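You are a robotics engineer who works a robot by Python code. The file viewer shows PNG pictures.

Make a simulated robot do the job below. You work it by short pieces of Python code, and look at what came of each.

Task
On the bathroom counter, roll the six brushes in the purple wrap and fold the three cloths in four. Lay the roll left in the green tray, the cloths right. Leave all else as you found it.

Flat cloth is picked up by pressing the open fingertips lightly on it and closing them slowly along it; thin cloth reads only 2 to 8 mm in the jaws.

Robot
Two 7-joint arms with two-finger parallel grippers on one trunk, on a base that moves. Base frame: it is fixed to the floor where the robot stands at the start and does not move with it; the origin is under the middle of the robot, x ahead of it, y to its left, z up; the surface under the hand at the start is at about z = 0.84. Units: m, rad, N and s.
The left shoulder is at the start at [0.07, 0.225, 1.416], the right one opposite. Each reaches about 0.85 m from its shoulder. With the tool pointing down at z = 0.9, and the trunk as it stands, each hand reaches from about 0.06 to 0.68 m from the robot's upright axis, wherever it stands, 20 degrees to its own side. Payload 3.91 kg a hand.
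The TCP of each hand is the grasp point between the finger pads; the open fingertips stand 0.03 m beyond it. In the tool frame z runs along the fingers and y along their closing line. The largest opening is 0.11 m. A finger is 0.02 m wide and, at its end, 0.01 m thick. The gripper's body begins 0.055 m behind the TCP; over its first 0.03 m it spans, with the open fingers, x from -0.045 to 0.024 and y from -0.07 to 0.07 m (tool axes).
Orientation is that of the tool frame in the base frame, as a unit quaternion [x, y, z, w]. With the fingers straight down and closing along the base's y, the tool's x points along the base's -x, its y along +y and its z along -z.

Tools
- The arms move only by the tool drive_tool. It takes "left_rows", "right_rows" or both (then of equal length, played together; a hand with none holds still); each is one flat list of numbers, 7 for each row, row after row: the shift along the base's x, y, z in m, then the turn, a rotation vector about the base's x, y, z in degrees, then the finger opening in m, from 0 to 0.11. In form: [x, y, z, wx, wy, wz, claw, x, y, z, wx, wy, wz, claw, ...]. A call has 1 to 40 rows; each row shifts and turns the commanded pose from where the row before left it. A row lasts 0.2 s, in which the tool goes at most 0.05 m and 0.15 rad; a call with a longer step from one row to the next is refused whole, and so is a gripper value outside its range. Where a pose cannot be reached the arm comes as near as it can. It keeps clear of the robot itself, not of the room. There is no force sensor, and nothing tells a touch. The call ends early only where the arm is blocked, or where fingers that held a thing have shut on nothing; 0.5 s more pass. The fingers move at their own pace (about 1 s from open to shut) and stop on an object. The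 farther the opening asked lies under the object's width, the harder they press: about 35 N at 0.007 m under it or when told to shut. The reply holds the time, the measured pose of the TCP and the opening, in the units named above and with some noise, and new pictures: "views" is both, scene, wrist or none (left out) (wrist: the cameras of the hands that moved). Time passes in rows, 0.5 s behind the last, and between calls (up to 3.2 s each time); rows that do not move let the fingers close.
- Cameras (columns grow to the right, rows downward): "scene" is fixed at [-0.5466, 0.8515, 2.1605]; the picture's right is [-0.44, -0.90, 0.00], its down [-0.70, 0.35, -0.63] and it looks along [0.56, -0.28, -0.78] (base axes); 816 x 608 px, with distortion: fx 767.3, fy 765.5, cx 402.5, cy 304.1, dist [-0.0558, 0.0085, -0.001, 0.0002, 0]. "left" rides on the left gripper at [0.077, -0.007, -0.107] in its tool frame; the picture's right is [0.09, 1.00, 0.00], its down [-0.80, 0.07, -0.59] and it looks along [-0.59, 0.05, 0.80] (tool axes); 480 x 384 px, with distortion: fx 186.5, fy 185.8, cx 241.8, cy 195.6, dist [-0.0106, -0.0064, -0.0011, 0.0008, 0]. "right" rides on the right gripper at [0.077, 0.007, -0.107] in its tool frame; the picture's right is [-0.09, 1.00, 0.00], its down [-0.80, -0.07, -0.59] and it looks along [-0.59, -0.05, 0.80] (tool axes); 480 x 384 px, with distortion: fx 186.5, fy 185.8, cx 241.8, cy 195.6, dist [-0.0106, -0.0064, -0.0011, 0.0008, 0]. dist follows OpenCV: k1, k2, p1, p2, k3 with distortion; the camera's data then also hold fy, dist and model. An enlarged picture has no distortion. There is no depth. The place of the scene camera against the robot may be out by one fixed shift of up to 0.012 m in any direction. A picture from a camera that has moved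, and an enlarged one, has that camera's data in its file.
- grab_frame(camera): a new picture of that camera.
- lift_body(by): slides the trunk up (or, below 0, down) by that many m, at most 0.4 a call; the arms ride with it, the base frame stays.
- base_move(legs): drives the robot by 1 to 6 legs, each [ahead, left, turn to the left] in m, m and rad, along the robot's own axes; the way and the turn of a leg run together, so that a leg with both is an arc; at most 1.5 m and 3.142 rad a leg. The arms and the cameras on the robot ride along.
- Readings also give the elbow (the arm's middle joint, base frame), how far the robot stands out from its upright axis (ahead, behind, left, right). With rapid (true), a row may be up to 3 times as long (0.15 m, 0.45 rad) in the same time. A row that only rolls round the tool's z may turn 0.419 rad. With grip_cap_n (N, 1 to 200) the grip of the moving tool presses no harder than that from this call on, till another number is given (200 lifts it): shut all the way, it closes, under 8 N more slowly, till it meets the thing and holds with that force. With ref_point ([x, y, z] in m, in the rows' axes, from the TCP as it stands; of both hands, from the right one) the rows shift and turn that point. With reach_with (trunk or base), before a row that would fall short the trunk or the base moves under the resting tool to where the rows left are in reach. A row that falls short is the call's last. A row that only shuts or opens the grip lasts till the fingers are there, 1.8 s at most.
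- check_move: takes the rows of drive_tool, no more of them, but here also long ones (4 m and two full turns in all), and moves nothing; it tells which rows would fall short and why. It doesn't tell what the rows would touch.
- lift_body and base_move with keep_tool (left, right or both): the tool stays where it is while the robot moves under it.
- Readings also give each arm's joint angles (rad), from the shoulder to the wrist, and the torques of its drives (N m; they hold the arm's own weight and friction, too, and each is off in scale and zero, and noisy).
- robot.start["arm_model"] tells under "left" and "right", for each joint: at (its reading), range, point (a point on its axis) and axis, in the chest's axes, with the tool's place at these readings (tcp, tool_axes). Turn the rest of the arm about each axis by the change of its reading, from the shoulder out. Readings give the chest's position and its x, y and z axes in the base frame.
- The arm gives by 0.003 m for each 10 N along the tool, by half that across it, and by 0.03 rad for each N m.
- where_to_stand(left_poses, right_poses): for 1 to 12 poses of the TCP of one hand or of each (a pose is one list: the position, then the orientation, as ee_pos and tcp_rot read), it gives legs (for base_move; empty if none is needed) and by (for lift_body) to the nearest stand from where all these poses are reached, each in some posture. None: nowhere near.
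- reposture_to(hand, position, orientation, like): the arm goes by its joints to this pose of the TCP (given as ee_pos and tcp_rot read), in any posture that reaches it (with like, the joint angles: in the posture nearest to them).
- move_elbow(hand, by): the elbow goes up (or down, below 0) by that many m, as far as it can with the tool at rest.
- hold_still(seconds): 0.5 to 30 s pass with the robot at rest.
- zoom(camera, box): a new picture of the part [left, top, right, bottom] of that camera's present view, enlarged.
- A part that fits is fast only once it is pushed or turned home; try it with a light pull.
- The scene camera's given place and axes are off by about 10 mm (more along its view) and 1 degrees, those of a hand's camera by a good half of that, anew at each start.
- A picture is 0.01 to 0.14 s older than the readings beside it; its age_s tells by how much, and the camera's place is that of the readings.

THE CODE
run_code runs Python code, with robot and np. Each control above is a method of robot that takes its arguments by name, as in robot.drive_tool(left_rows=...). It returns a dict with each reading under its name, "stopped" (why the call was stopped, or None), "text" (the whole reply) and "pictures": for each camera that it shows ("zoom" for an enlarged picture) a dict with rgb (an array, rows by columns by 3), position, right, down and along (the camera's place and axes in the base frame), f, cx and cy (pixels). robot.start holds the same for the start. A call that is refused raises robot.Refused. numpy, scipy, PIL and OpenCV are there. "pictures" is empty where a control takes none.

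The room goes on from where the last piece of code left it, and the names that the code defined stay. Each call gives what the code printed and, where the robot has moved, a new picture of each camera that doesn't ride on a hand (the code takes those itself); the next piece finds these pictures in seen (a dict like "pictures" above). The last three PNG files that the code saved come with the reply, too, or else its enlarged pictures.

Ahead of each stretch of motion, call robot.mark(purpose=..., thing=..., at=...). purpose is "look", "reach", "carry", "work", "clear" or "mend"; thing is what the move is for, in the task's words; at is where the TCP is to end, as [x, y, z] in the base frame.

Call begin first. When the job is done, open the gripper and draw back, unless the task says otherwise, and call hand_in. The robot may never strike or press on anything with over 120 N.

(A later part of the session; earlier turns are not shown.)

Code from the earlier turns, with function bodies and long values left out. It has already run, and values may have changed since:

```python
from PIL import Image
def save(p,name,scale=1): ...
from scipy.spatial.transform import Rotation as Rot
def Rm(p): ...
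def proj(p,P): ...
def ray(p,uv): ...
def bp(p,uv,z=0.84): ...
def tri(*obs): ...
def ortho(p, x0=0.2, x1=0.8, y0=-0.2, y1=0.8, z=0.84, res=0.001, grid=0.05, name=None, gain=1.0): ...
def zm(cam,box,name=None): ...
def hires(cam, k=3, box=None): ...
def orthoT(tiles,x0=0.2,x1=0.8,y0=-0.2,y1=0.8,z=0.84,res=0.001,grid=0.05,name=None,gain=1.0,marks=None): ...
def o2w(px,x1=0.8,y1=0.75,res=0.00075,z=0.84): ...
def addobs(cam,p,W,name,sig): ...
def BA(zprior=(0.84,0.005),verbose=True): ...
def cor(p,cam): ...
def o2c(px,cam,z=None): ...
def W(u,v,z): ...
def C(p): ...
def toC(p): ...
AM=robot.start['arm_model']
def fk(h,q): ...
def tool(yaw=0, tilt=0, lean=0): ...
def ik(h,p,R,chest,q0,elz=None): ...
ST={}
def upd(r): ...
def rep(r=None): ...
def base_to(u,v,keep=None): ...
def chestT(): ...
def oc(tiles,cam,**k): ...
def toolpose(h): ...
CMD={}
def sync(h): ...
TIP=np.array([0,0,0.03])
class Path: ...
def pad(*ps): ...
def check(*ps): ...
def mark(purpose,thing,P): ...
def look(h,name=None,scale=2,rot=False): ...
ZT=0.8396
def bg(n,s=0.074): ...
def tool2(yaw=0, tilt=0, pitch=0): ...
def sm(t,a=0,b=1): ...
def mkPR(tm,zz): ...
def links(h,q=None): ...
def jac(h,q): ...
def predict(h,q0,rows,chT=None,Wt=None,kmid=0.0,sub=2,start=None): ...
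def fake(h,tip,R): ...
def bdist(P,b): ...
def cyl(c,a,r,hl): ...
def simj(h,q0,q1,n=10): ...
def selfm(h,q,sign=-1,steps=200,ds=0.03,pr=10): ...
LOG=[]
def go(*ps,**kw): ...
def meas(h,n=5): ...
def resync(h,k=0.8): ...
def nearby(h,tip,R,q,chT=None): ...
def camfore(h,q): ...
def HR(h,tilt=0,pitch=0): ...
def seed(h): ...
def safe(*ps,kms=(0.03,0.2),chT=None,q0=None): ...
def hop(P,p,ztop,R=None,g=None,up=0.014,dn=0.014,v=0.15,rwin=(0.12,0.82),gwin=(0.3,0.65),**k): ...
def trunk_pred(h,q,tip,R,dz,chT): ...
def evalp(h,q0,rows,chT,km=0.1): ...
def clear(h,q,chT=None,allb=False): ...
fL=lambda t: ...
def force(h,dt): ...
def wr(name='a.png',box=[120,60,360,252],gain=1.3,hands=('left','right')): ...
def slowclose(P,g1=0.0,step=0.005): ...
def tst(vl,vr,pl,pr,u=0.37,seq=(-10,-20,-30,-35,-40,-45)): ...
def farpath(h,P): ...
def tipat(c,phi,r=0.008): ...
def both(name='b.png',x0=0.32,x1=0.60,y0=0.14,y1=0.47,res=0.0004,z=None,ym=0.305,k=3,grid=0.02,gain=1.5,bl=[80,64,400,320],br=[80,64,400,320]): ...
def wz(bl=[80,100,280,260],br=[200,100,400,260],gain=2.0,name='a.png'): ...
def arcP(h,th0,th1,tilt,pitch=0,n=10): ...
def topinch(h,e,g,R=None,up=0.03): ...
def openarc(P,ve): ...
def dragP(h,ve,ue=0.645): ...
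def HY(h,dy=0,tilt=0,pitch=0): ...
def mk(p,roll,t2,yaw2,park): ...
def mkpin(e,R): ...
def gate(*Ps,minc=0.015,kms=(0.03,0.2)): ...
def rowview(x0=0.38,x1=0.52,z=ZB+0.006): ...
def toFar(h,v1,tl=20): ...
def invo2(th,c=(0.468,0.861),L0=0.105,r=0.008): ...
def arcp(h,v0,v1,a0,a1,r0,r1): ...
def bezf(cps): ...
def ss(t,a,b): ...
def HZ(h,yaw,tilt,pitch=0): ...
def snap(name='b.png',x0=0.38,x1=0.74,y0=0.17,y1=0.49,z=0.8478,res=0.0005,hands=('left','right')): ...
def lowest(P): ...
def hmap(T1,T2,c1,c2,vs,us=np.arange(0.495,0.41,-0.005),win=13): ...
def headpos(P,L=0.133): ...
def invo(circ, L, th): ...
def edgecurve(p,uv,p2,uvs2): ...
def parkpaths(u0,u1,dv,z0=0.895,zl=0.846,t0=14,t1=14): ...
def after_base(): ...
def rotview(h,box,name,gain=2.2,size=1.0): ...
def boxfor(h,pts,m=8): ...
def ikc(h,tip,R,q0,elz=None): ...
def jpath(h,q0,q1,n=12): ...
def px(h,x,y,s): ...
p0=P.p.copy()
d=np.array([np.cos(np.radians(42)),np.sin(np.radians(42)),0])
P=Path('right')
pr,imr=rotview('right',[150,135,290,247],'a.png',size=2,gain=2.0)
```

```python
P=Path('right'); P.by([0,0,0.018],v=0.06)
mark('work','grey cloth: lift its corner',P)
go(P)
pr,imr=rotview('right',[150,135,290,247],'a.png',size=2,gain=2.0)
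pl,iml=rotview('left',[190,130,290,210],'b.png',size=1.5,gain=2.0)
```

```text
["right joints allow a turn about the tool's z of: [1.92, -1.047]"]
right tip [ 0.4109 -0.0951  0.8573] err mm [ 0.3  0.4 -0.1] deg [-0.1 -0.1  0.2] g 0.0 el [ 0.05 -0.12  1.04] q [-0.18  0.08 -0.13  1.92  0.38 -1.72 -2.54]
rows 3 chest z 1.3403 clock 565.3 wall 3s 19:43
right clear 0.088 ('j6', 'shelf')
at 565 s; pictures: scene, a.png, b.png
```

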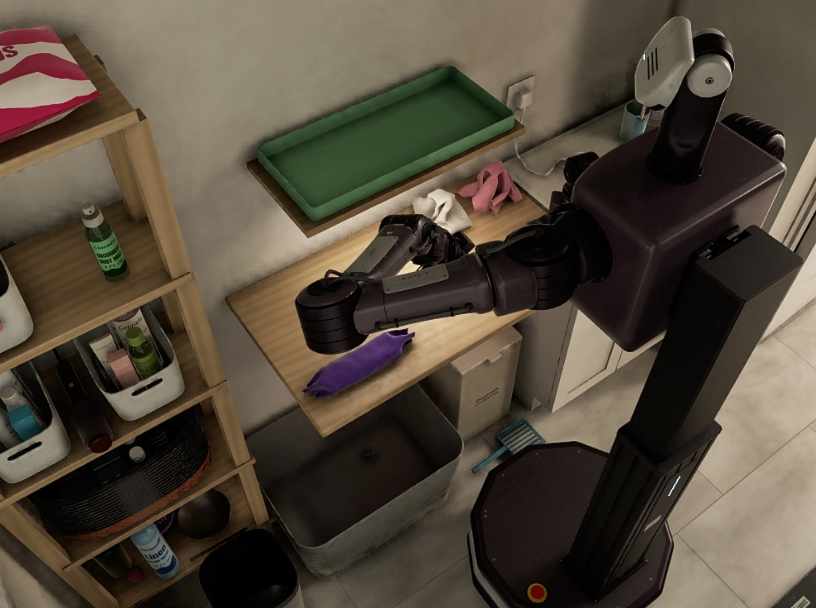

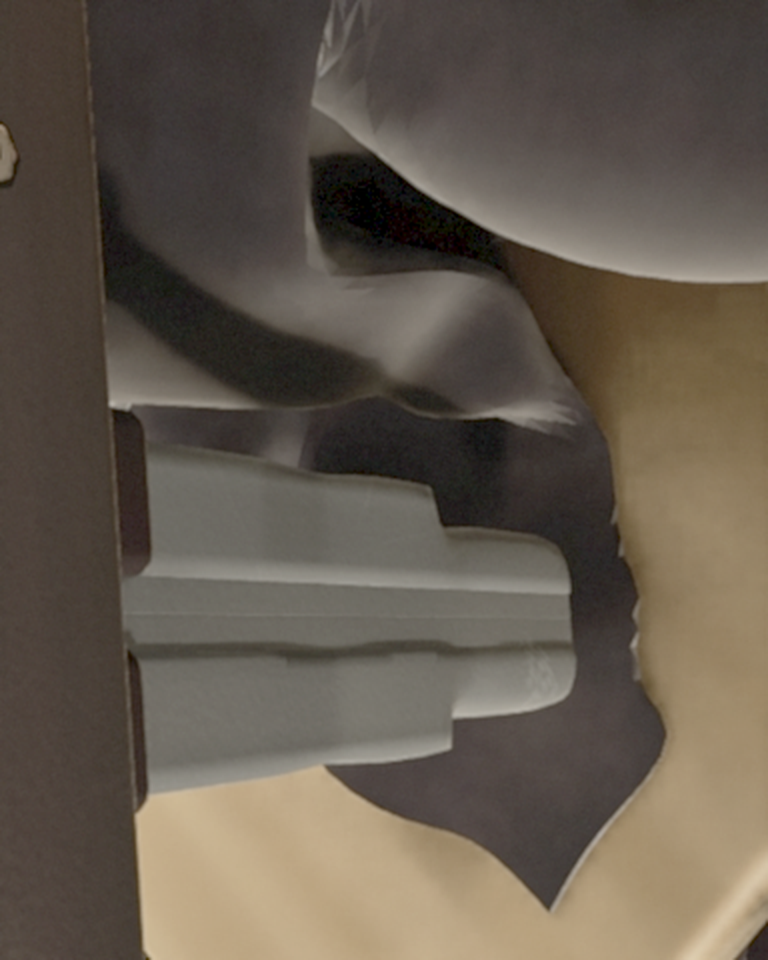

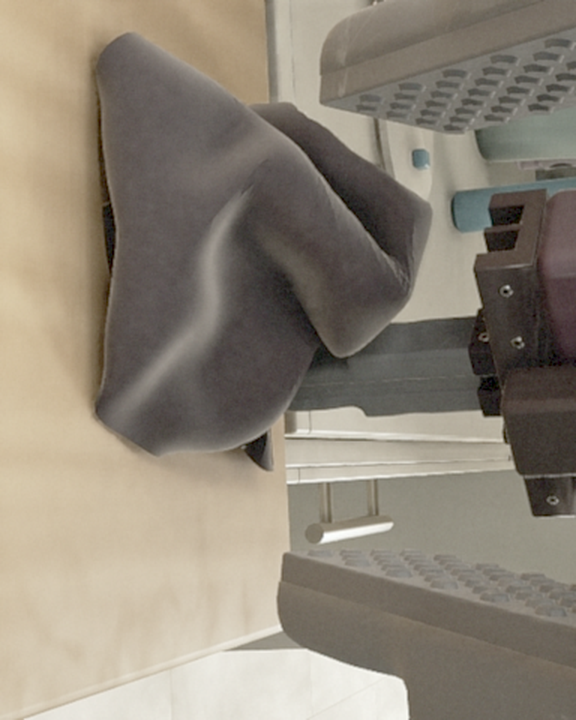

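```python
prev={}
for i,(h,q0,rows,q1,cT) in enumerate(LOG):
    for k,(p,R,g) in enumerate(rows):
        if h in prev and prev[h][2]>0.02 and g<0.004:
            M=prev[h][1].as_matrix()
            print(i,h,'from g %.3f'%prev[h][2],'tip',np.round(prev[h][0],4),'->',np.round(p,4),'z',M[:,2].round(2))
        prev[h]=(p,R,g)
pr,imr=rotview('right',[60,90,290,274],'a.png',size=2.2,gain=2.4)
Image.fromarray(oc(hires('right',3,[40,90,330,330]),'right',x0=0.34,x1=0.56,y0=-0.16,y1=0.06,z=ZT+0.0025,res=0.00025,grid=0.02,gain=2.2)).save('c.png')
```

```text
5 left from g 0.036 tip [0.4563 0.5219 0.8426] -> [0.456  0.52   0.8429] z [ 0.1  -0.   -0.99]
9 left from g 0.025 tip [0.5179 0.3017 0.8458] -> [0.5179 0.3017 0.8458] z [ 0.22 -0.22 -0.95]
13 left from g 0.028 tip [0.5439 0.3289 0.8458] -> [0.5439 0.3289 0.8458] z [ 0.2  -0.2  -0.96]
52 left from g 0.020 tip [0.5308 0.3732 0.8656] -> [0.5198 0.3715 0.8685] z [ 0.37  0.   -0.93]
53 right from g 0.020 tip [0.5308 0.2368 0.8656] -> [0.5198 0.2385 0.8685] z [ 0.37  0.   -0.93]
58 left from g 0.032 tip [0.546  0.41   0.8391] -> [0.546  0.41   0.8391] z [-0. -0. -1.]
59 right from g 0.032 tip [0.552  0.208  0.8391] -> [0.552  0.208  0.8391] z [ 0. -0. -1.]
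98 left from g 0.027 tip [0.3275 0.437  0.8391] -> [0.3275 0.437  0.8391] z [-0. -0. -1.]
99 right from g 0.027 tip [0.312  0.247  0.8393] -> [0.312  0.247  0.8393] z [-0. -0. -1.]
113 left from g 0.028 tip [0.438  0.4505 0.8432] -> [0.438  0.4505 0.8432] z [ 0.1   0.   -0.99]
116 right from g 0.030 tip [0.47   0.2335 0.8452] -> [0.47   0.2335 0.8452] z [ 0.05 -0.   -1.  ]
154 left from g 0.030 tip [0.348  0.429  0.8391] -> [0.348  0.429  0.8391] z [-0. -0. -1.]
155 right from g 0.028 tip [0.3445 0.231  0.8391] -> [0.3445 0.231  0.8391] z [ 0. -0. -1.]
166 left from g 0.027 tip [0.599  0.428  0.8391] -> [0.599  0.428  0.8391] z [ 0.  0. -1.]
167 right from g 0.027 tip [0.6    0.232  0.8391] -> [0.6    0.232  0.8391] z [-0.  0. -1.]
178 left from g 0.020 tip [0.3905 0.432  0.8418] -> [0.3905 0.432  0.8418] z [ 0.03 -0.   -1.  ]
179 right from g 0.020 tip [0.397  0.228  0.8425] -> [0.397  0.228  0.8425] z [ 0.03  0.   -1.  ]
190 right from g 0.027 tip [0.4515 0.2245 0.8424] -> [0.4515 0.2245 0.8424] z [ 0.01 -0.   -1.  ]
208 left from g 0.021 tip [0.4535 0.4375 0.8475] -> [0.4535 0.4375 0.8475] z [ 0.03 -0.   -1.  ]
221 right from g 0.060 tip [0.452 0.205 0.889] -> [0.452  0.2056 0.8868] z [ 0.17  0.   -0.98]
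240 left from g 0.022 tip [0.616  0.4335 0.8391] -> [0.616  0.4335 0.8391] z [ 0.  0. -1.]
241 right from g 0.022 tip [0.6025 0.2095 0.8391] -> [0.6025 0.2095 0.8391] z [ 0.  0. -1.]
269 right from g 0.032 tip [ 0.3979 -0.1068  0.8391] -> [ 0.3979 -0.1068  0.8391] z [ 0.  0. -1.]
271 right from g 0.034 tip [ 0.4105 -0.0954  0.8394] -> [ 0.4105 -0.0954  0.8394] z [ 0.01  0.01 -1.  ]
at 565 s; pictures: a.png, c.png
```

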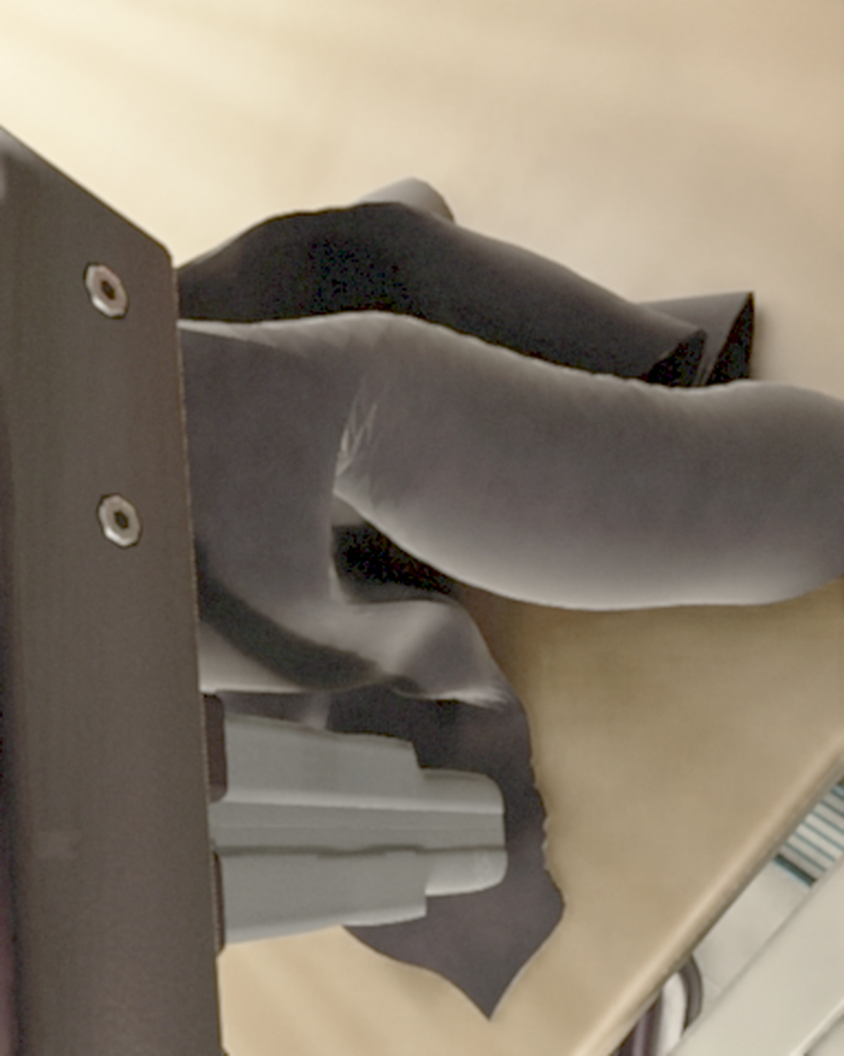

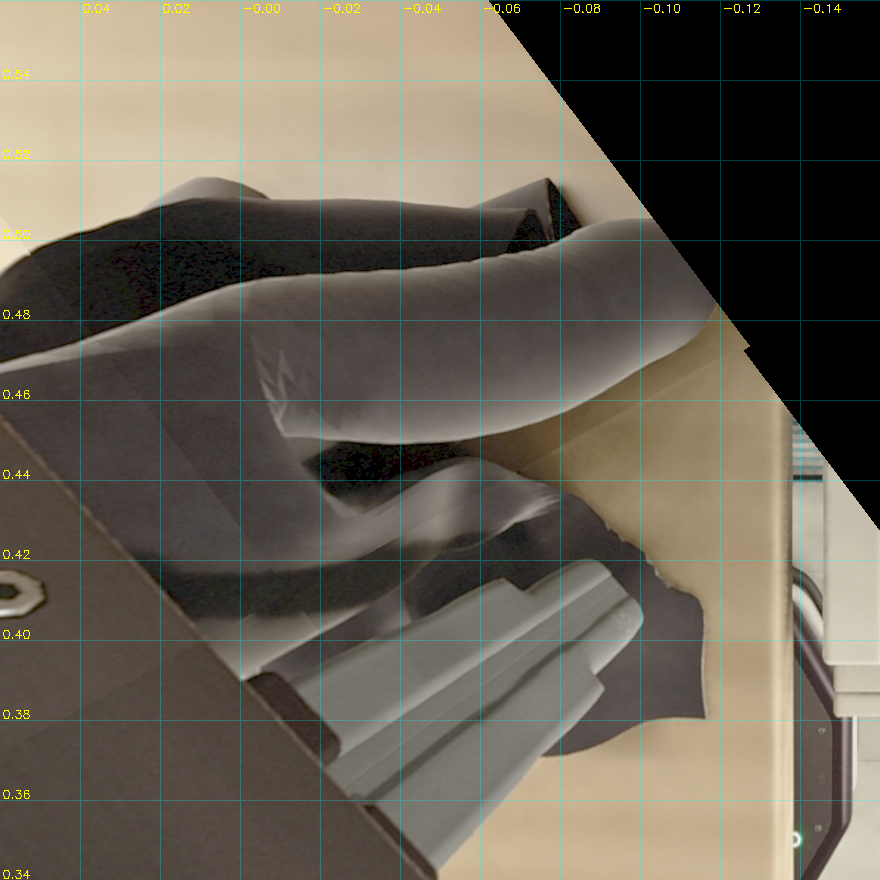

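```python
P=Path('right'); R=HZ('right',6,4.5)
P.curve(bezf([P.p,[0.392,-0.101,0.858],[0.3905,-0.1005,0.85],[0.3905,-0.1005,0.8395]]),R,0.03,v=0.08,rwin=(0,0.6),gwin=(0,0.2))
print(lowest(P))
if gate(P):
    mark('mend','grey cloth: near edge by its corner',P)
    go(P,grip_cap_n=200)
    pr,imr=rotview('right',[150,135,290,247],'a.png',size=2,gain=2.0)
    pl,iml=rotview('left',[190,130,290,210],'b.png',size=1.5,gain=2.0)
```

```text
[17, 17, 15, 13, 11, 4, -2]
right 7 err 0.000  cam 0.081 j6 -1.72..-1.58 |j5| 0.57 end [-0.28  0.06 -0.15  1.95  0.56 -1.58 -2.08]
right 7 err 0.000  cam 0.081 j6 -1.72..-1.58 |j5| 0.33 end [-0.31  0.01 -0.05  1.97  0.18 -1.58 -1.81]
7 rows: every row is in reach
["right joints allow a turn about the tool's z of: [1.92, -2.269]"]
right tip [ 0.3906 -0.0998  0.8421] err mm [0.  0.7 2.6] deg [ 0.  -0.2 -0.1] g 0.0299 el [ 0.02 -0.12  1.05] q [-0.29  0.06 -0.15  1.96  0.61 -1.59 -2.12]
rows 7 chest z 1.3405 clock 566.9 wall 4s 19:45
right clear 0.082 ('body', 'counter')
at 567 s; pictures: scene, a.png, b.png
```

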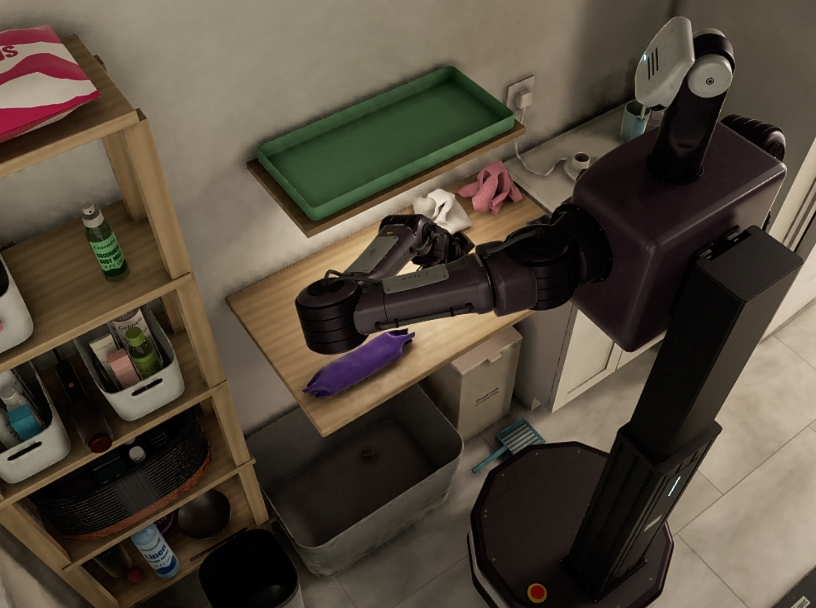

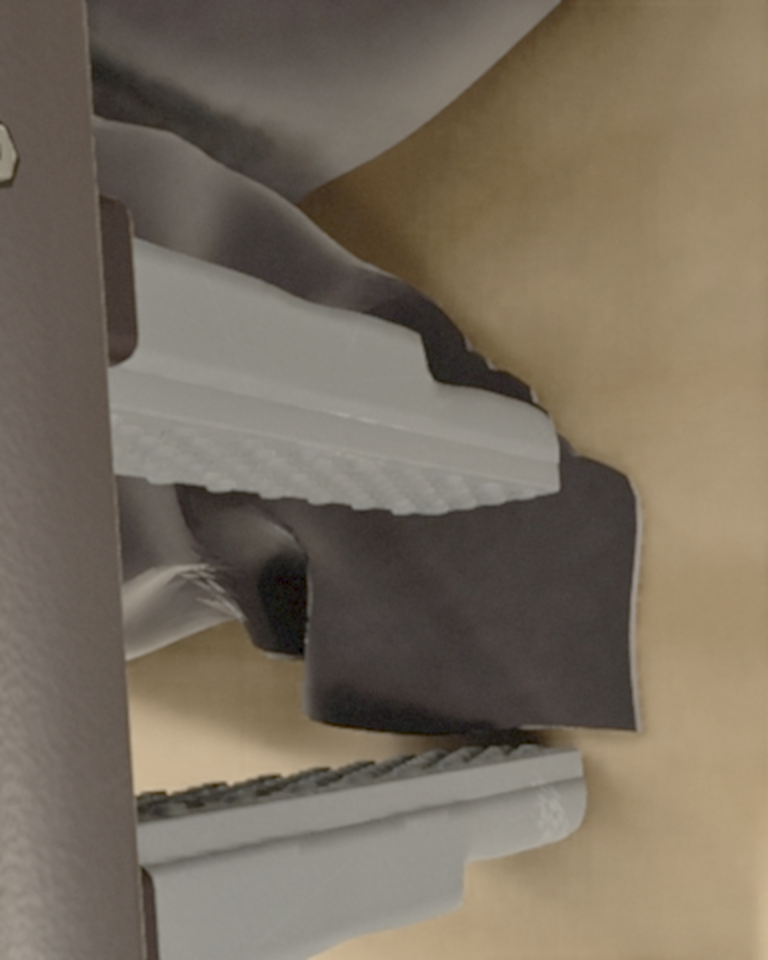

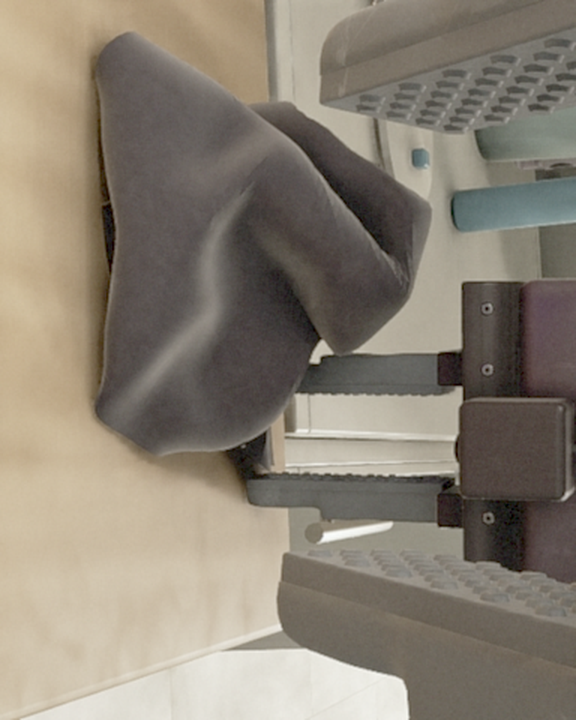

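```python
P=Path('right'); P.grip(0.0)
mark('reach','grey cloth: near edge by its corner',P)
go(P,grip_cap_n=20)
pr,imr=rotview('right',[150,135,290,247],'a.png',size=2,gain=2.0)
pl,iml=rotview('left',[190,130,290,210],'b.png',size=1.5,gain=2.0)
```

```text
["right joints allow a turn about the tool's z of: [1.92, -2.269]"]
right tip [ 0.3916 -0.0999  0.842 ] err mm [0.8 0.7 2.5] deg [-0.2 -0.5 -0.2] g 0.0024 el [ 0.02 -0.12  1.05] q [-0.29  0.06 -0.16  1.96  0.61 -1.58 -2.11]
rows 1 chest z 1.3403 clock 568.4 wall 5s 19:45
right clear 0.081 ('body', 'counter')
at 569 s; pictures: scene, a.png, b.png
```

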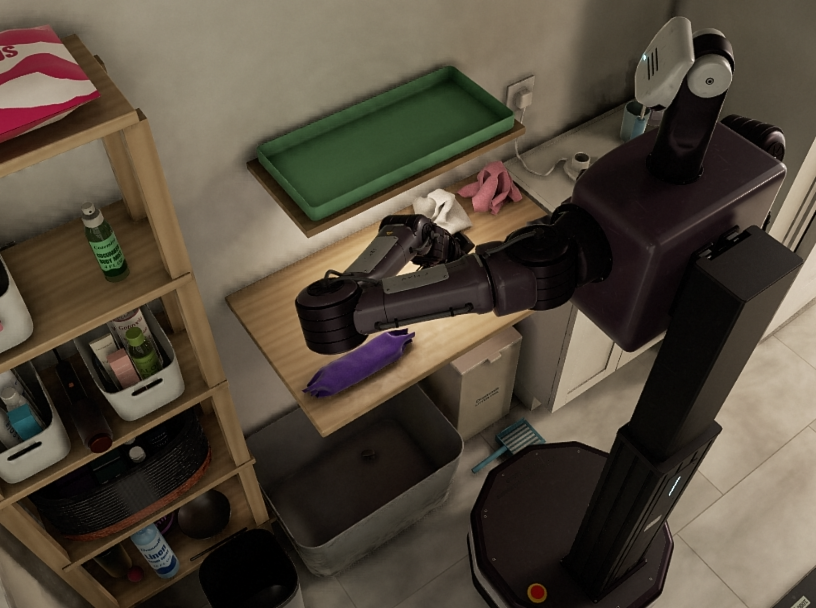

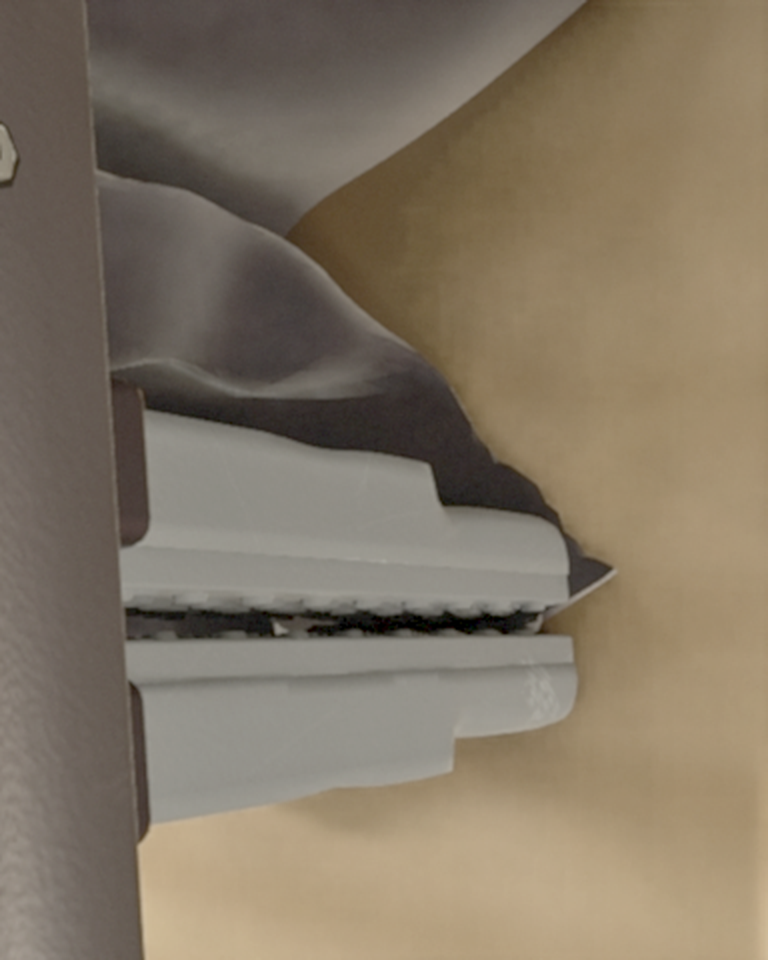

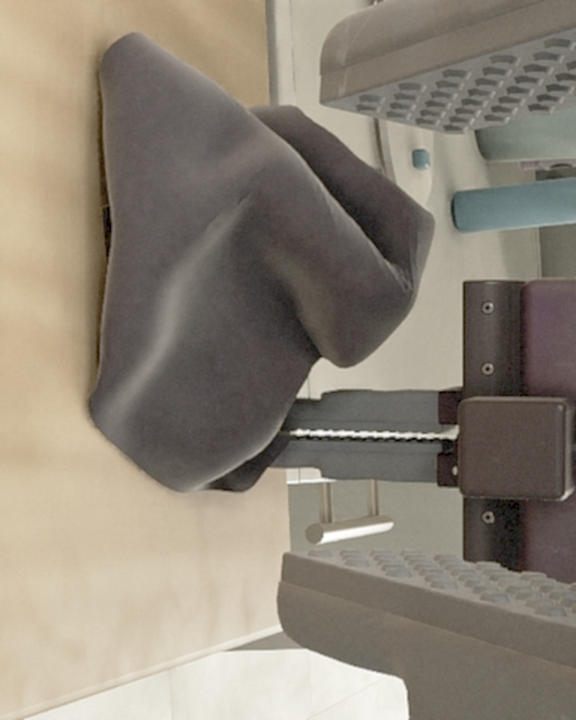

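```python
print(np.round(AM['right']['range'],2).tolist())
cT=chestT()
for du in (0,-0.1):
  for dz in (0,):
    ch=(cT[0]+np.array([du,0,dz]),cT[1])
    for (tip,yaw,tilt,pitch) in [((0.41,-0.015,1.15),0,18,35),((0.41,-0.04,1.15),0,20,0),((0.41,-0.04,1.15),0,45,0),((0.41,-0.04,1.15),0,45,15),((0.41,-0.04,1.15),20,60,0),((0.41,-0.04,1.15),30,45,0),((0.41,-0.04,1.15),45,70,0),((0.41,-0.04,1.15),0,70,20)]:
        P=Path('right'); P.curve(bezf([P.p,P.p+[0,0,0.1],tip]),HZ('right',yaw,tilt,pitch),v=0.15)
        q0=np.array(ST['right_joint angles'])
        if du:
            p0=CMD['right'][0]; R0=CMD['right'][1]
            q0=ik('right',ch[1].T@(p0-ch[0]),Rot.from_matrix(ch[1].T)*R0,np.zeros(3),q0,None)[0]
        Q,s=evalp('right',q0,P.rows,ch,0.1); print(du,dz,tip,yaw,tilt,pitch,s,np.round(Q[-1],2))
```

```text
[[-1.15, 2.97], [-0.4, 2.57], [-2.57, 2.57], [0.03, 2.51], [-1.47, 1.47], [-2.01, 2.01], [-3.0, 3.0]]
0 0 (0.41, -0.015, 1.15) 0 18 35 err 0.380  cam 0.048 j6 -2.01..-1.61 |j5| 1.47 [-0.   -0.4   1.21  2.51 -1.47 -2.01 -1.06]
0 0 (0.41, -0.04, 1.15) 0 20 0 err 0.162 shel 0.056(body,r8) cam 0.055 j6 -2.01..-1.60 |j5| 0.72 [ 2.97  2.57  2.57  2.51  0.5  -2.01 -1.44]
0 0 (0.41, -0.04, 1.15) 0 45 0 err 0.400  cam 0.025 j6 -2.01..-1.48 |j5| 1.47 [ 2.97  0.95 -2.57  2.51  1.47 -1.98 -1.34]
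0 0 (0.41, -0.04, 1.15) 0 45 15 err 0.292  cam 0.024 j6 -2.01..-0.38 |j5| 1.47 [ 2.91 -0.4   2.57  2.51  0.99 -0.38  1.25]
0 0 (0.41, -0.04, 1.15) 20 60 0 err 0.164  cam 0.081 j6 -1.55..-1.28 |j5| 1.14 [-0.73 -0.4  -0.46  2.51  0.63 -1.28 -2.98]
0 0 (0.41, -0.04, 1.15) 30 45 0 err 0.276  cam 0.063 j6 -2.01..-0.27 |j5| 1.47 [ 2.8  -0.4   2.57  2.51  1.1  -0.28  0.83]
0 0 (0.41, -0.04, 1.15) 45 70 0 err 0.061  cam 0.081 j6 -2.01..-1.47 |j5| 1.11 [ 0.   -0.4   0.2   2.51  1.11 -2.01 -3.  ]
0 0 (0.41, -0.04, 1.15) 0 70 20 err 0.453  cam 0.078 j6 -1.54..-0.15 |j5| 1.47 [-1.04  1.5   1.3   2.51 -0.84 -0.79  1.35]
-0.1 0 (0.41, -0.015, 1.15) 0 18 35 err 0.346  cam 0.060 j6 -2.01..-1.63 |j5| 1.47 [ 1.14 -0.4   1.44  2.51 -1.42 -2.01  3.  ]
-0.1 0 (0.41, -0.04, 1.15) 0 20 0 err 0.308  cam 0.034 j6 -2.01..-1.26 |j5| 1.47 [ 2.97  2.57 -2.57  2.24 -1.47 -1.26  0.01]
-0.1 0 (0.41, -0.04, 1.15) 0 45 0 err 0.000  cam 0.071 j6 -1.70..-1.56 |j5| 0.51 [ 0.15  0.36 -0.39  2.41  0.27 -1.7  -1.32]
-0.1 0 (0.41, -0.04, 1.15) 0 45 15 err 0.000  cam 0.081 j6 -1.68..-1.58 |j5| 0.50 [ 0.02 -0.29 -0.04  2.42  0.23 -1.68 -1.97]
-0.1 0 (0.41, -0.04, 1.15) 20 60 0 err 0.017  cam 0.081 j6 -1.58..-1.41 |j5| 0.99 [-0.02 -0.4  -0.15  2.48  0.99 -1.47 -3.  ]
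-0.1 0 (0.41, -0.04, 1.15) 30 45 0 err 0.000  cam 0.081 j6 -1.84..-1.59 |j5| 0.49 [ 0.12 -0.32  0.02  2.36  0.39 -1.84 -2.54]
-0.1 0 (0.41, -0.04, 1.15) 45 70 0 err 0.097  cam 0.081 j6 -2.01..-1.51 |j5| 0.98 [ 0.35 -0.4   0.4   2.37  0.98 -2.01 -3.  ]
-0.1 0 (0.41, -0.04, 1.15) 0 70 20 err 0.000  cam 0.079 j6 -1.57..-0.74 |j5| 1.22 [-0.25 -0.    0.29  2.45 -0.94 -0.74 -0.87]
at 569 s; pictures: none, as the robot has not moved
```

```python
P=Path('right'); P.curve(bezf([P.p,P.p+[0,0,0.05],[0.425,-0.075,0.96]]),HZ('right',0,25,5),v=0.15,rwin=(0.1,1))
if gate(P):
    mark('work','grey cloth: lift it by its corner',P)
    go(P)
    r=base_to(-0.08,0.126,keep='both'); print(r['text'][-300:]); after_base(); rep()
    pr,imr=rotview('right',[0,0,480,384],'a.png',size=1.6,gain=2.0)
    pl,iml=rotview('left',[130,90,350,266],'b.png',size=1.6,gain=2.0)
```

```text
right 6 err 0.000  cam 0.081 j6 -1.61..-1.49 |j5| 0.60 end [-0.37 -0.02 -0.17  2.31  0.58 -1.49 -2.05]
right 6 err 0.000  cam 0.081 j6 -1.61..-1.48 |j5| 0.52 end [-0.4  -0.08 -0.07  2.32  0.23 -1.48 -1.82]
6 rows: every row is in reach
["right joints allow a turn about the tool's z of: [5.585, -1.222]"]
right tip [ 0.4249 -0.0745  0.9606] err mm [-0.1  0.4  0.6] deg [ 0.2  0.1 -0. ] g 0.0024 el [ 0.   -0.09  1.05] q [-0.36 -0.01 -0.19  2.31  0.7  -1.49 -2.15]
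rows 6 chest z 1.3405 clock 570.5 wall 7s 19:47
right clear 0.088 ('body', 'shelf')
9]
right_elbow: [0.012, -0.077, 1.041]
trunk travel left (down, up): [-0.836, 0.104]
robot x, y, heading: [-0.0945, 0.1126, 0.133]
stands out: [0.52, 0.26, 0.54, 0.32]
chest position: [-0.0947, 0.1131, 1.3405]
chest axes: [[0.9899, 0.1417, -0.0023], [-0.1417, 0.9899, -0.0009], [0.0022, 0.0012, 1.0]]
left p [0.3856 0.2291 1.0129] z [ 0.109 -0.641 -0.76 ] y [0.99 0.   0.14] g 0.0513 el [0.163 0.593 1.309] q [ 1.41  1.01 -1.79  1.89 -0.66  0.19  0.81]
right p [ 0.4112 -0.0776  0.9872] z [ 0.42   0.09  -0.903] y [-0.91 -0.   -0.42] g 0.0024 el [ 0.001 -0.078  1.041] q [-0.03 -0.07 -0.11  2.01  0.62 -1.54 -2.13]
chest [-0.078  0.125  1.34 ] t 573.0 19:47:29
at 573 s; pictures: scene, a.png, b.png
```

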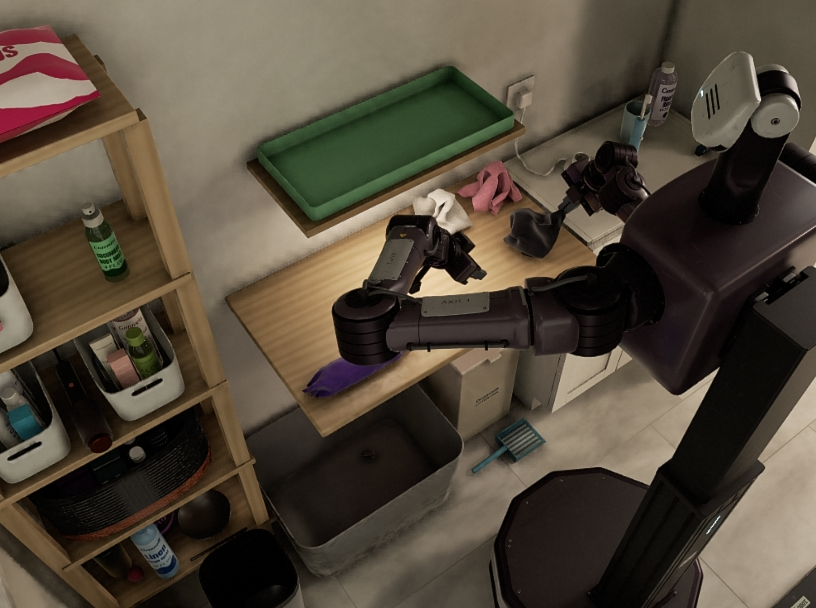

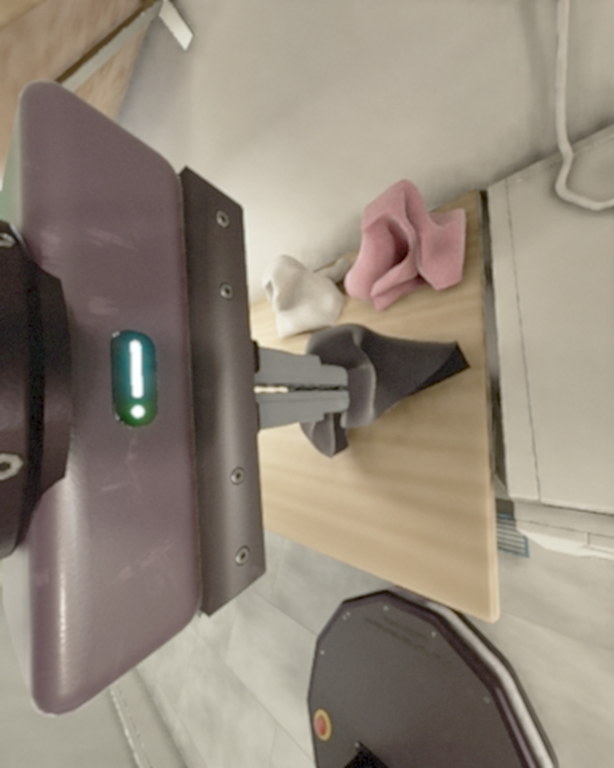

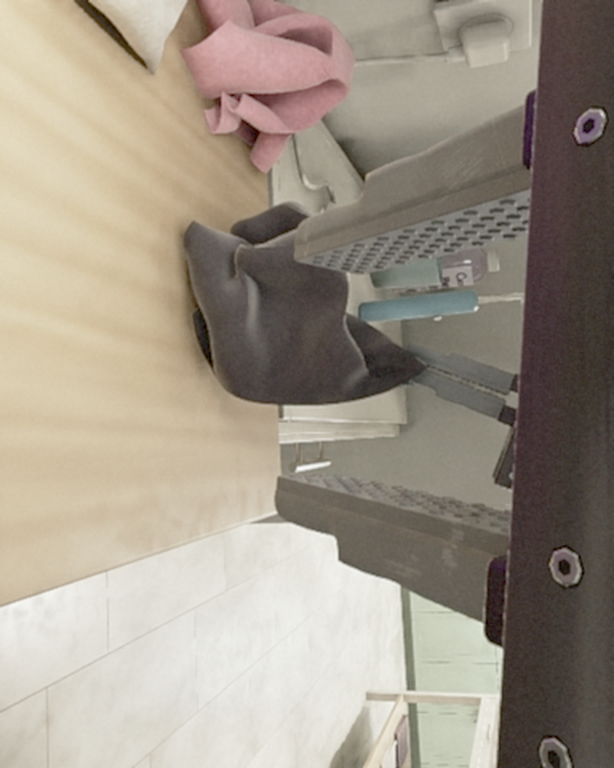

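```python
P=Path('right'); P.curve(bezf([P.p,P.p+[0,0.01,0.1],[0.425,-0.03,1.17]]),HZ('right',0,45,12),v=0.18)
if gate(P):
    mark('work','grey cloth: lift it by its corner',P)
    go(P)
    pr,imr=rotview('right',[60,40,400,312],'a.png',size=1.6,gain=2.0)
    pl,iml=rotview('left',[60,40,400,312],'b.png',size=1.6,gain=2.0)
    ps=zm('scene',boxfor('scene',[(0.42,-0.03,1.2),(0.42,0.1,0.82),(0.42,-0.15,0.82)],20)); save(ps,'c.png')
```

```text
right 8 err 0.000  cam 0.081 j6 -1.74..-1.55 |j5| 0.61 end [ 0.16  0.03 -0.24  2.38  0.54 -1.74 -1.89]
right 8 err 0.000  cam 0.081 j6 -1.72..-1.55 |j5| 0.53 end [ 0.12 -0.11 -0.14  2.38  0.24 -1.72 -1.77]
8 rows: every row is in reach
["right joints allow a turn about the tool's z of: [1.222, -1.222]"]
right tip [ 0.4254 -0.0299  1.1696] err mm [ 0.4  0.  -0.4] deg [ 0.2 -0.   0.1] g 0.0024 el [ 0.05 -0.11  1.05] q [ 0.16  0.05 -0.25  2.39  0.6  -1.75 -1.93]
rows 8 chest z 1.3405 clock 575.6 wall 9s 19:47
right clear 0.123 ('body', 'shelf')
at 576 s; pictures: scene, a.png, b.png, c.png
```

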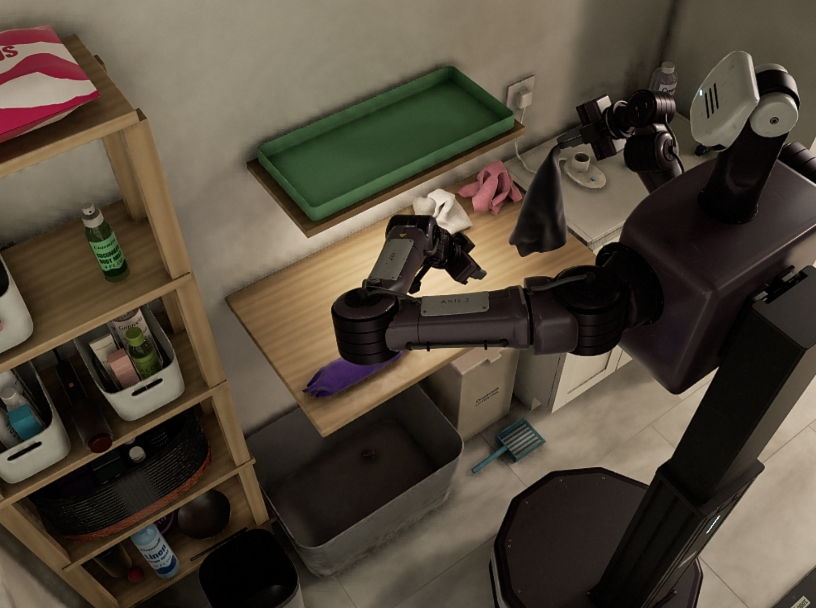

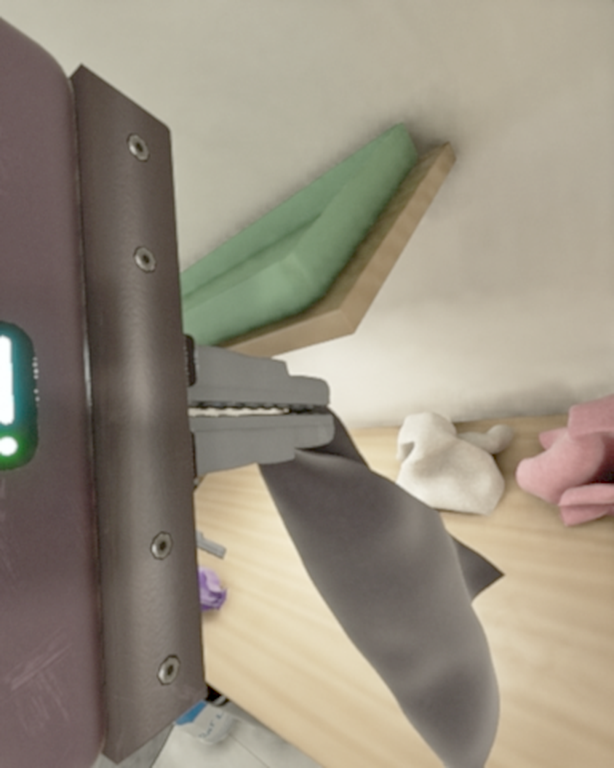

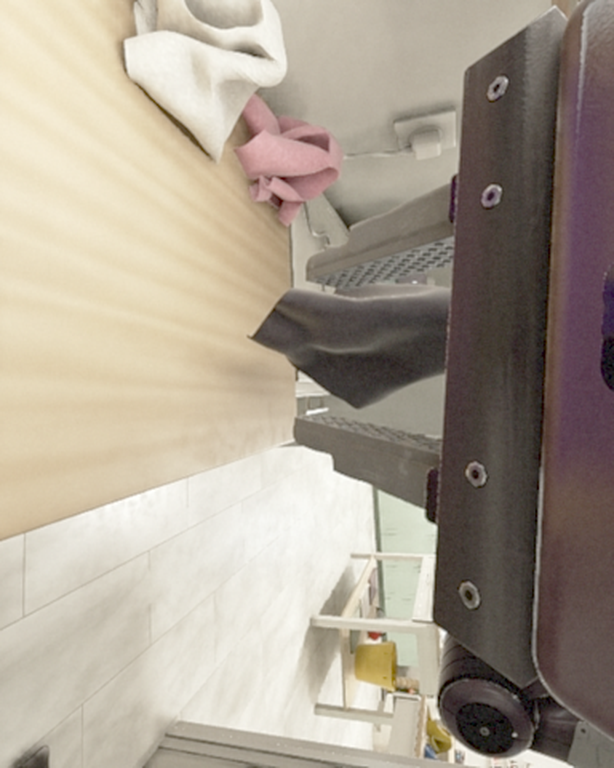

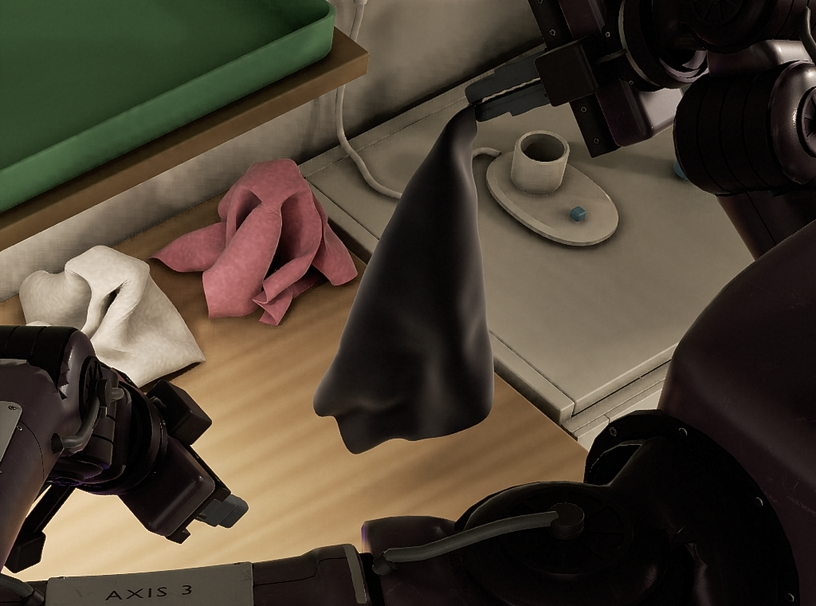

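```python
def sz(box,name,gain=2.2,size=1.0):
    p=cor(zm('scene',box),'scene'); im=(255*(p['rgb']/255.)**(1/gain)).astype(np.uint8)
    if name: Image.fromarray(im).resize((int(im.shape[1]*size),int(im.shape[0]*size)),Image.LANCZOS).save(name)
    return p
ps=sz([465,140,625,260],'c.png',2.6,1.4)
pr,imr=rotview('right',[130,0,380,200],'a.png',size=2,gain=2.0)
pl,iml=rotview('left',[165,110,315,230],'b.png',size=2,gain=2.0)
```

```text
at 581 s; pictures: c.png, a.png, b.png
```

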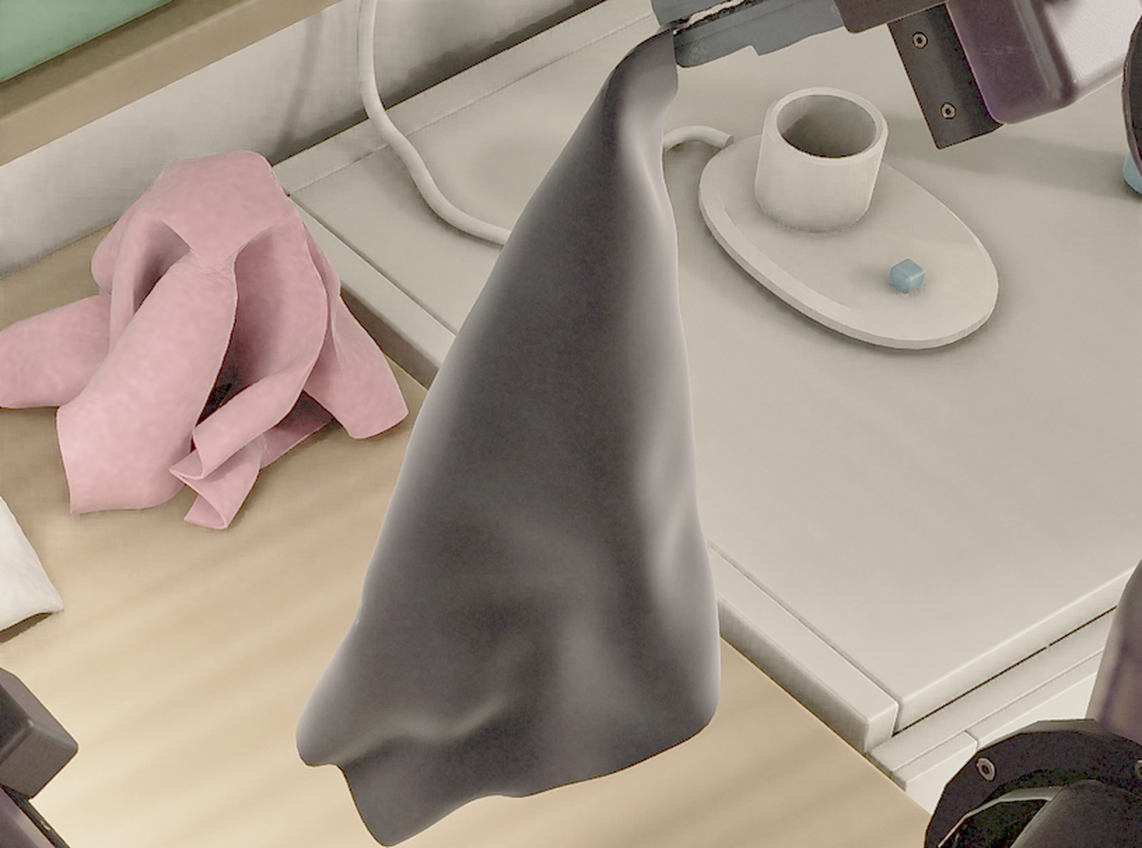

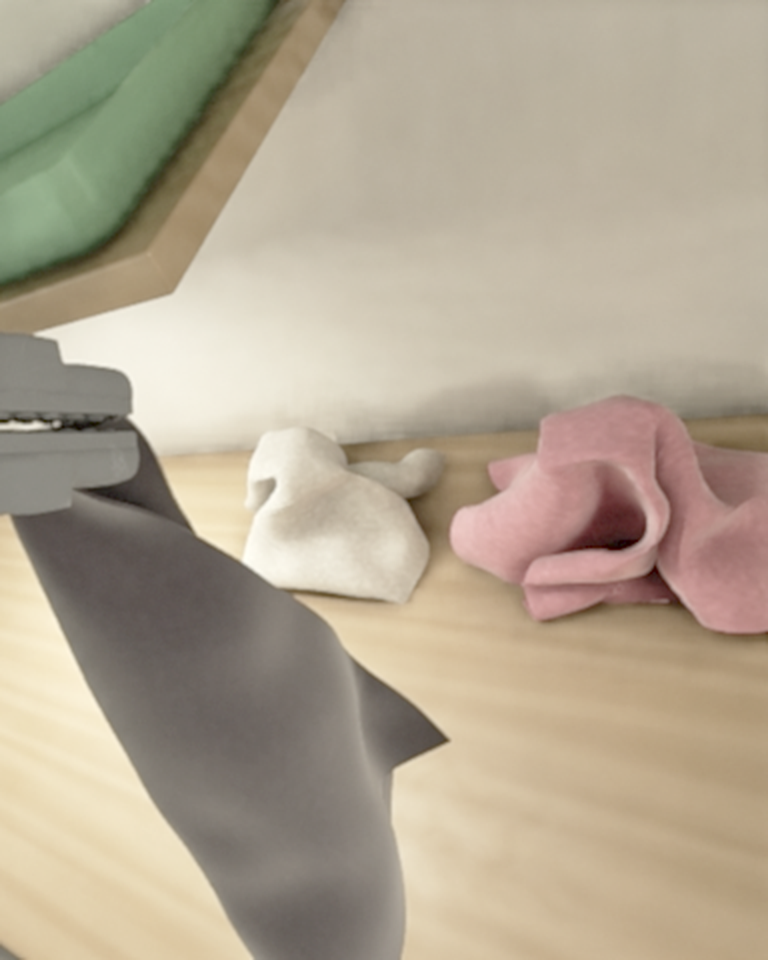

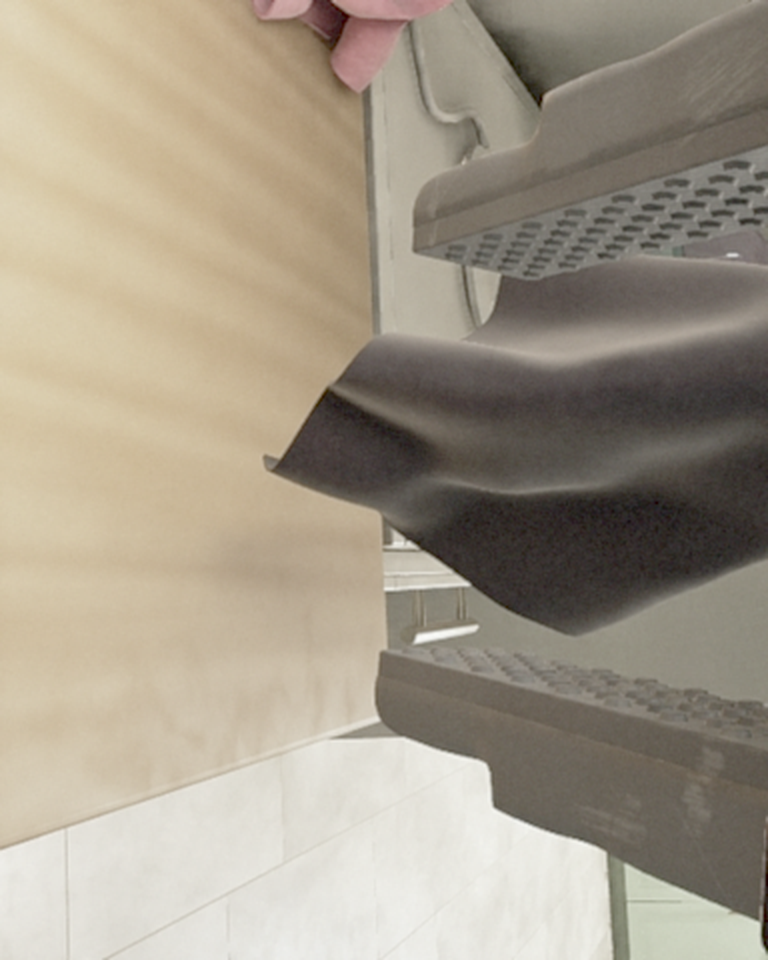

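```python
A=CMD['right'][0]+CMD['right'][1].apply(TIP); print('A',A)
def onray(p,uv,ds):
    d=ray(p,uv); return [C(p['position']+d*t) for t in ds]
def epi(p1,uv,p2,h2,s,ds):
    d=ray(p1,uv)
    for t in ds:
        X=p1['position']+d*t; q=proj(p2,X)
        if h2=='scene': xy=q*s
        elif h2=='left': xy=(q[1]*s,(479-q[0])*s)
        else: xy=((383-q[1])*s,q[0]*s)
        print(np.round(C(X),3),'|A| %.3f'%np.linalg.norm(C(X)-A),np.round(xy))
print('right corner in left'); epi(pr,px('right',448,740,2),pl,'left',2,np.arange(0.28,0.46,0.02))
print('right corner in scene'); epi(pr,px('right',448,740,2),ps,'scene',1.4,np.arange(0.28,0.46,0.02))
print('left low corner in scene'); epi(pl,px('left',265,457,2),ps,'scene',1.4,np.arange(0.34,0.48,0.02))
print('left near bulge in scene'); epi(pl,px('left',572,634,2),ps,'scene',1.4,np.arange(0.34,0.52,0.02))
```

```text
A [ 0.425 -0.03   1.17 ]
right corner in left
[ 0.443 -0.053  1.004] |A| 0.169 [727. 366.]
[ 0.45  -0.047  0.986] |A| 0.186 [674. 347.]
[ 0.458 -0.041  0.969] |A| 0.204 [620. 328.]
[ 0.465 -0.035  0.951] |A| 0.223 [566. 309.]
[ 0.473 -0.029  0.934] |A| 0.241 [512. 289.]
[ 0.48  -0.023  0.916] |A| 0.260 [458. 270.]
[ 0.488 -0.017  0.898] |A| 0.279 [403. 251.]
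[ 0.495 -0.011  0.881] |A| 0.298 [349. 231.]
[ 0.503 -0.005  0.863] |A| 0.317 [294. 211.]
right corner in scene
[ 0.443 -0.053  1.004] |A| 0.169 [619. 384.]
[ 0.45  -0.047  0.986] |A| 0.186 [581. 420.]
[ 0.458 -0.041  0.969] |A| 0.204 [544. 455.]
[ 0.465 -0.035  0.951] |A| 0.223 [508. 489.]
[ 0.473 -0.029  0.934] |A| 0.241 [472. 523.]
[ 0.48  -0.023  0.916] |A| 0.260 [437. 557.]
[ 0.488 -0.017  0.898] |A| 0.279 [402. 589.]
[ 0.495 -0.011  0.881] |A| 0.298 [368. 621.]
[ 0.503 -0.005  0.863] |A| 0.317 [335. 653.]
left low corner in scene
[0.41  0.062 0.884] |A| 0.301 [366. 863.]
[0.412 0.045 0.875] |A| 0.305 [401. 855.]
[0.415 0.027 0.866] |A| 0.310 [435. 846.]
[0.417 0.009 0.857] |A| 0.316 [469. 838.]
[ 0.419 -0.008  0.848] |A| 0.323 [502. 829.]
[ 0.421 -0.026  0.839] |A| 0.331 [535. 821.]
[ 0.423 -0.044  0.829] |A| 0.341 [567. 813.]
left near bulge in scene
[0.356 0.032 0.962] |A| 0.228 [584. 754.]
[0.355 0.012 0.957] |A| 0.228 [632. 739.]
[ 0.354 -0.007  0.953] |A| 0.230 [679. 725.]
[ 0.353 -0.027  0.948] |A| 0.233 [726. 710.]
[ 0.352 -0.046  0.944] |A| 0.238 [772. 696.]
[ 0.351 -0.065  0.939] |A| 0.245 [818. 682.]
[ 0.35  -0.085  0.935] |A| 0.253 [863. 668.]
[ 0.349 -0.104  0.93 ] |A| 0.262 [908. 654.]
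[ 0.348 -0.124  0.926] |A| 0.273 [952. 641.]
at 581 s; pictures: none, as the robot has not moved
```

```python
pr,imr=rotview('right',[190,0,440,200],'a.png',size=2,gain=2.0)
pl2,iml=rotview('left',[185,150,265,214],'b.png',size=2,gain=2.2)
for X in [(0.353,-0.025,0.949),(0.411,0.05,0.878),(0.474,-0.028,0.931)]:
    q=proj(pr,W(*X)); print(X,np.round(((383-q[1])*2,q[0]*2)))
print(C(pr['position']),C(pl['position']))
```

```text
(0.353, -0.025, 0.949) [348. 815.]
(0.411, 0.05, 0.878) [273. 629.]
(0.474, -0.028, 0.931) [435. 497.]
[ 0.336904   -0.13613942  1.24930731] [0.37264416 0.36254169 1.03906048]
at 584 s; pictures: a.png, b.png
```

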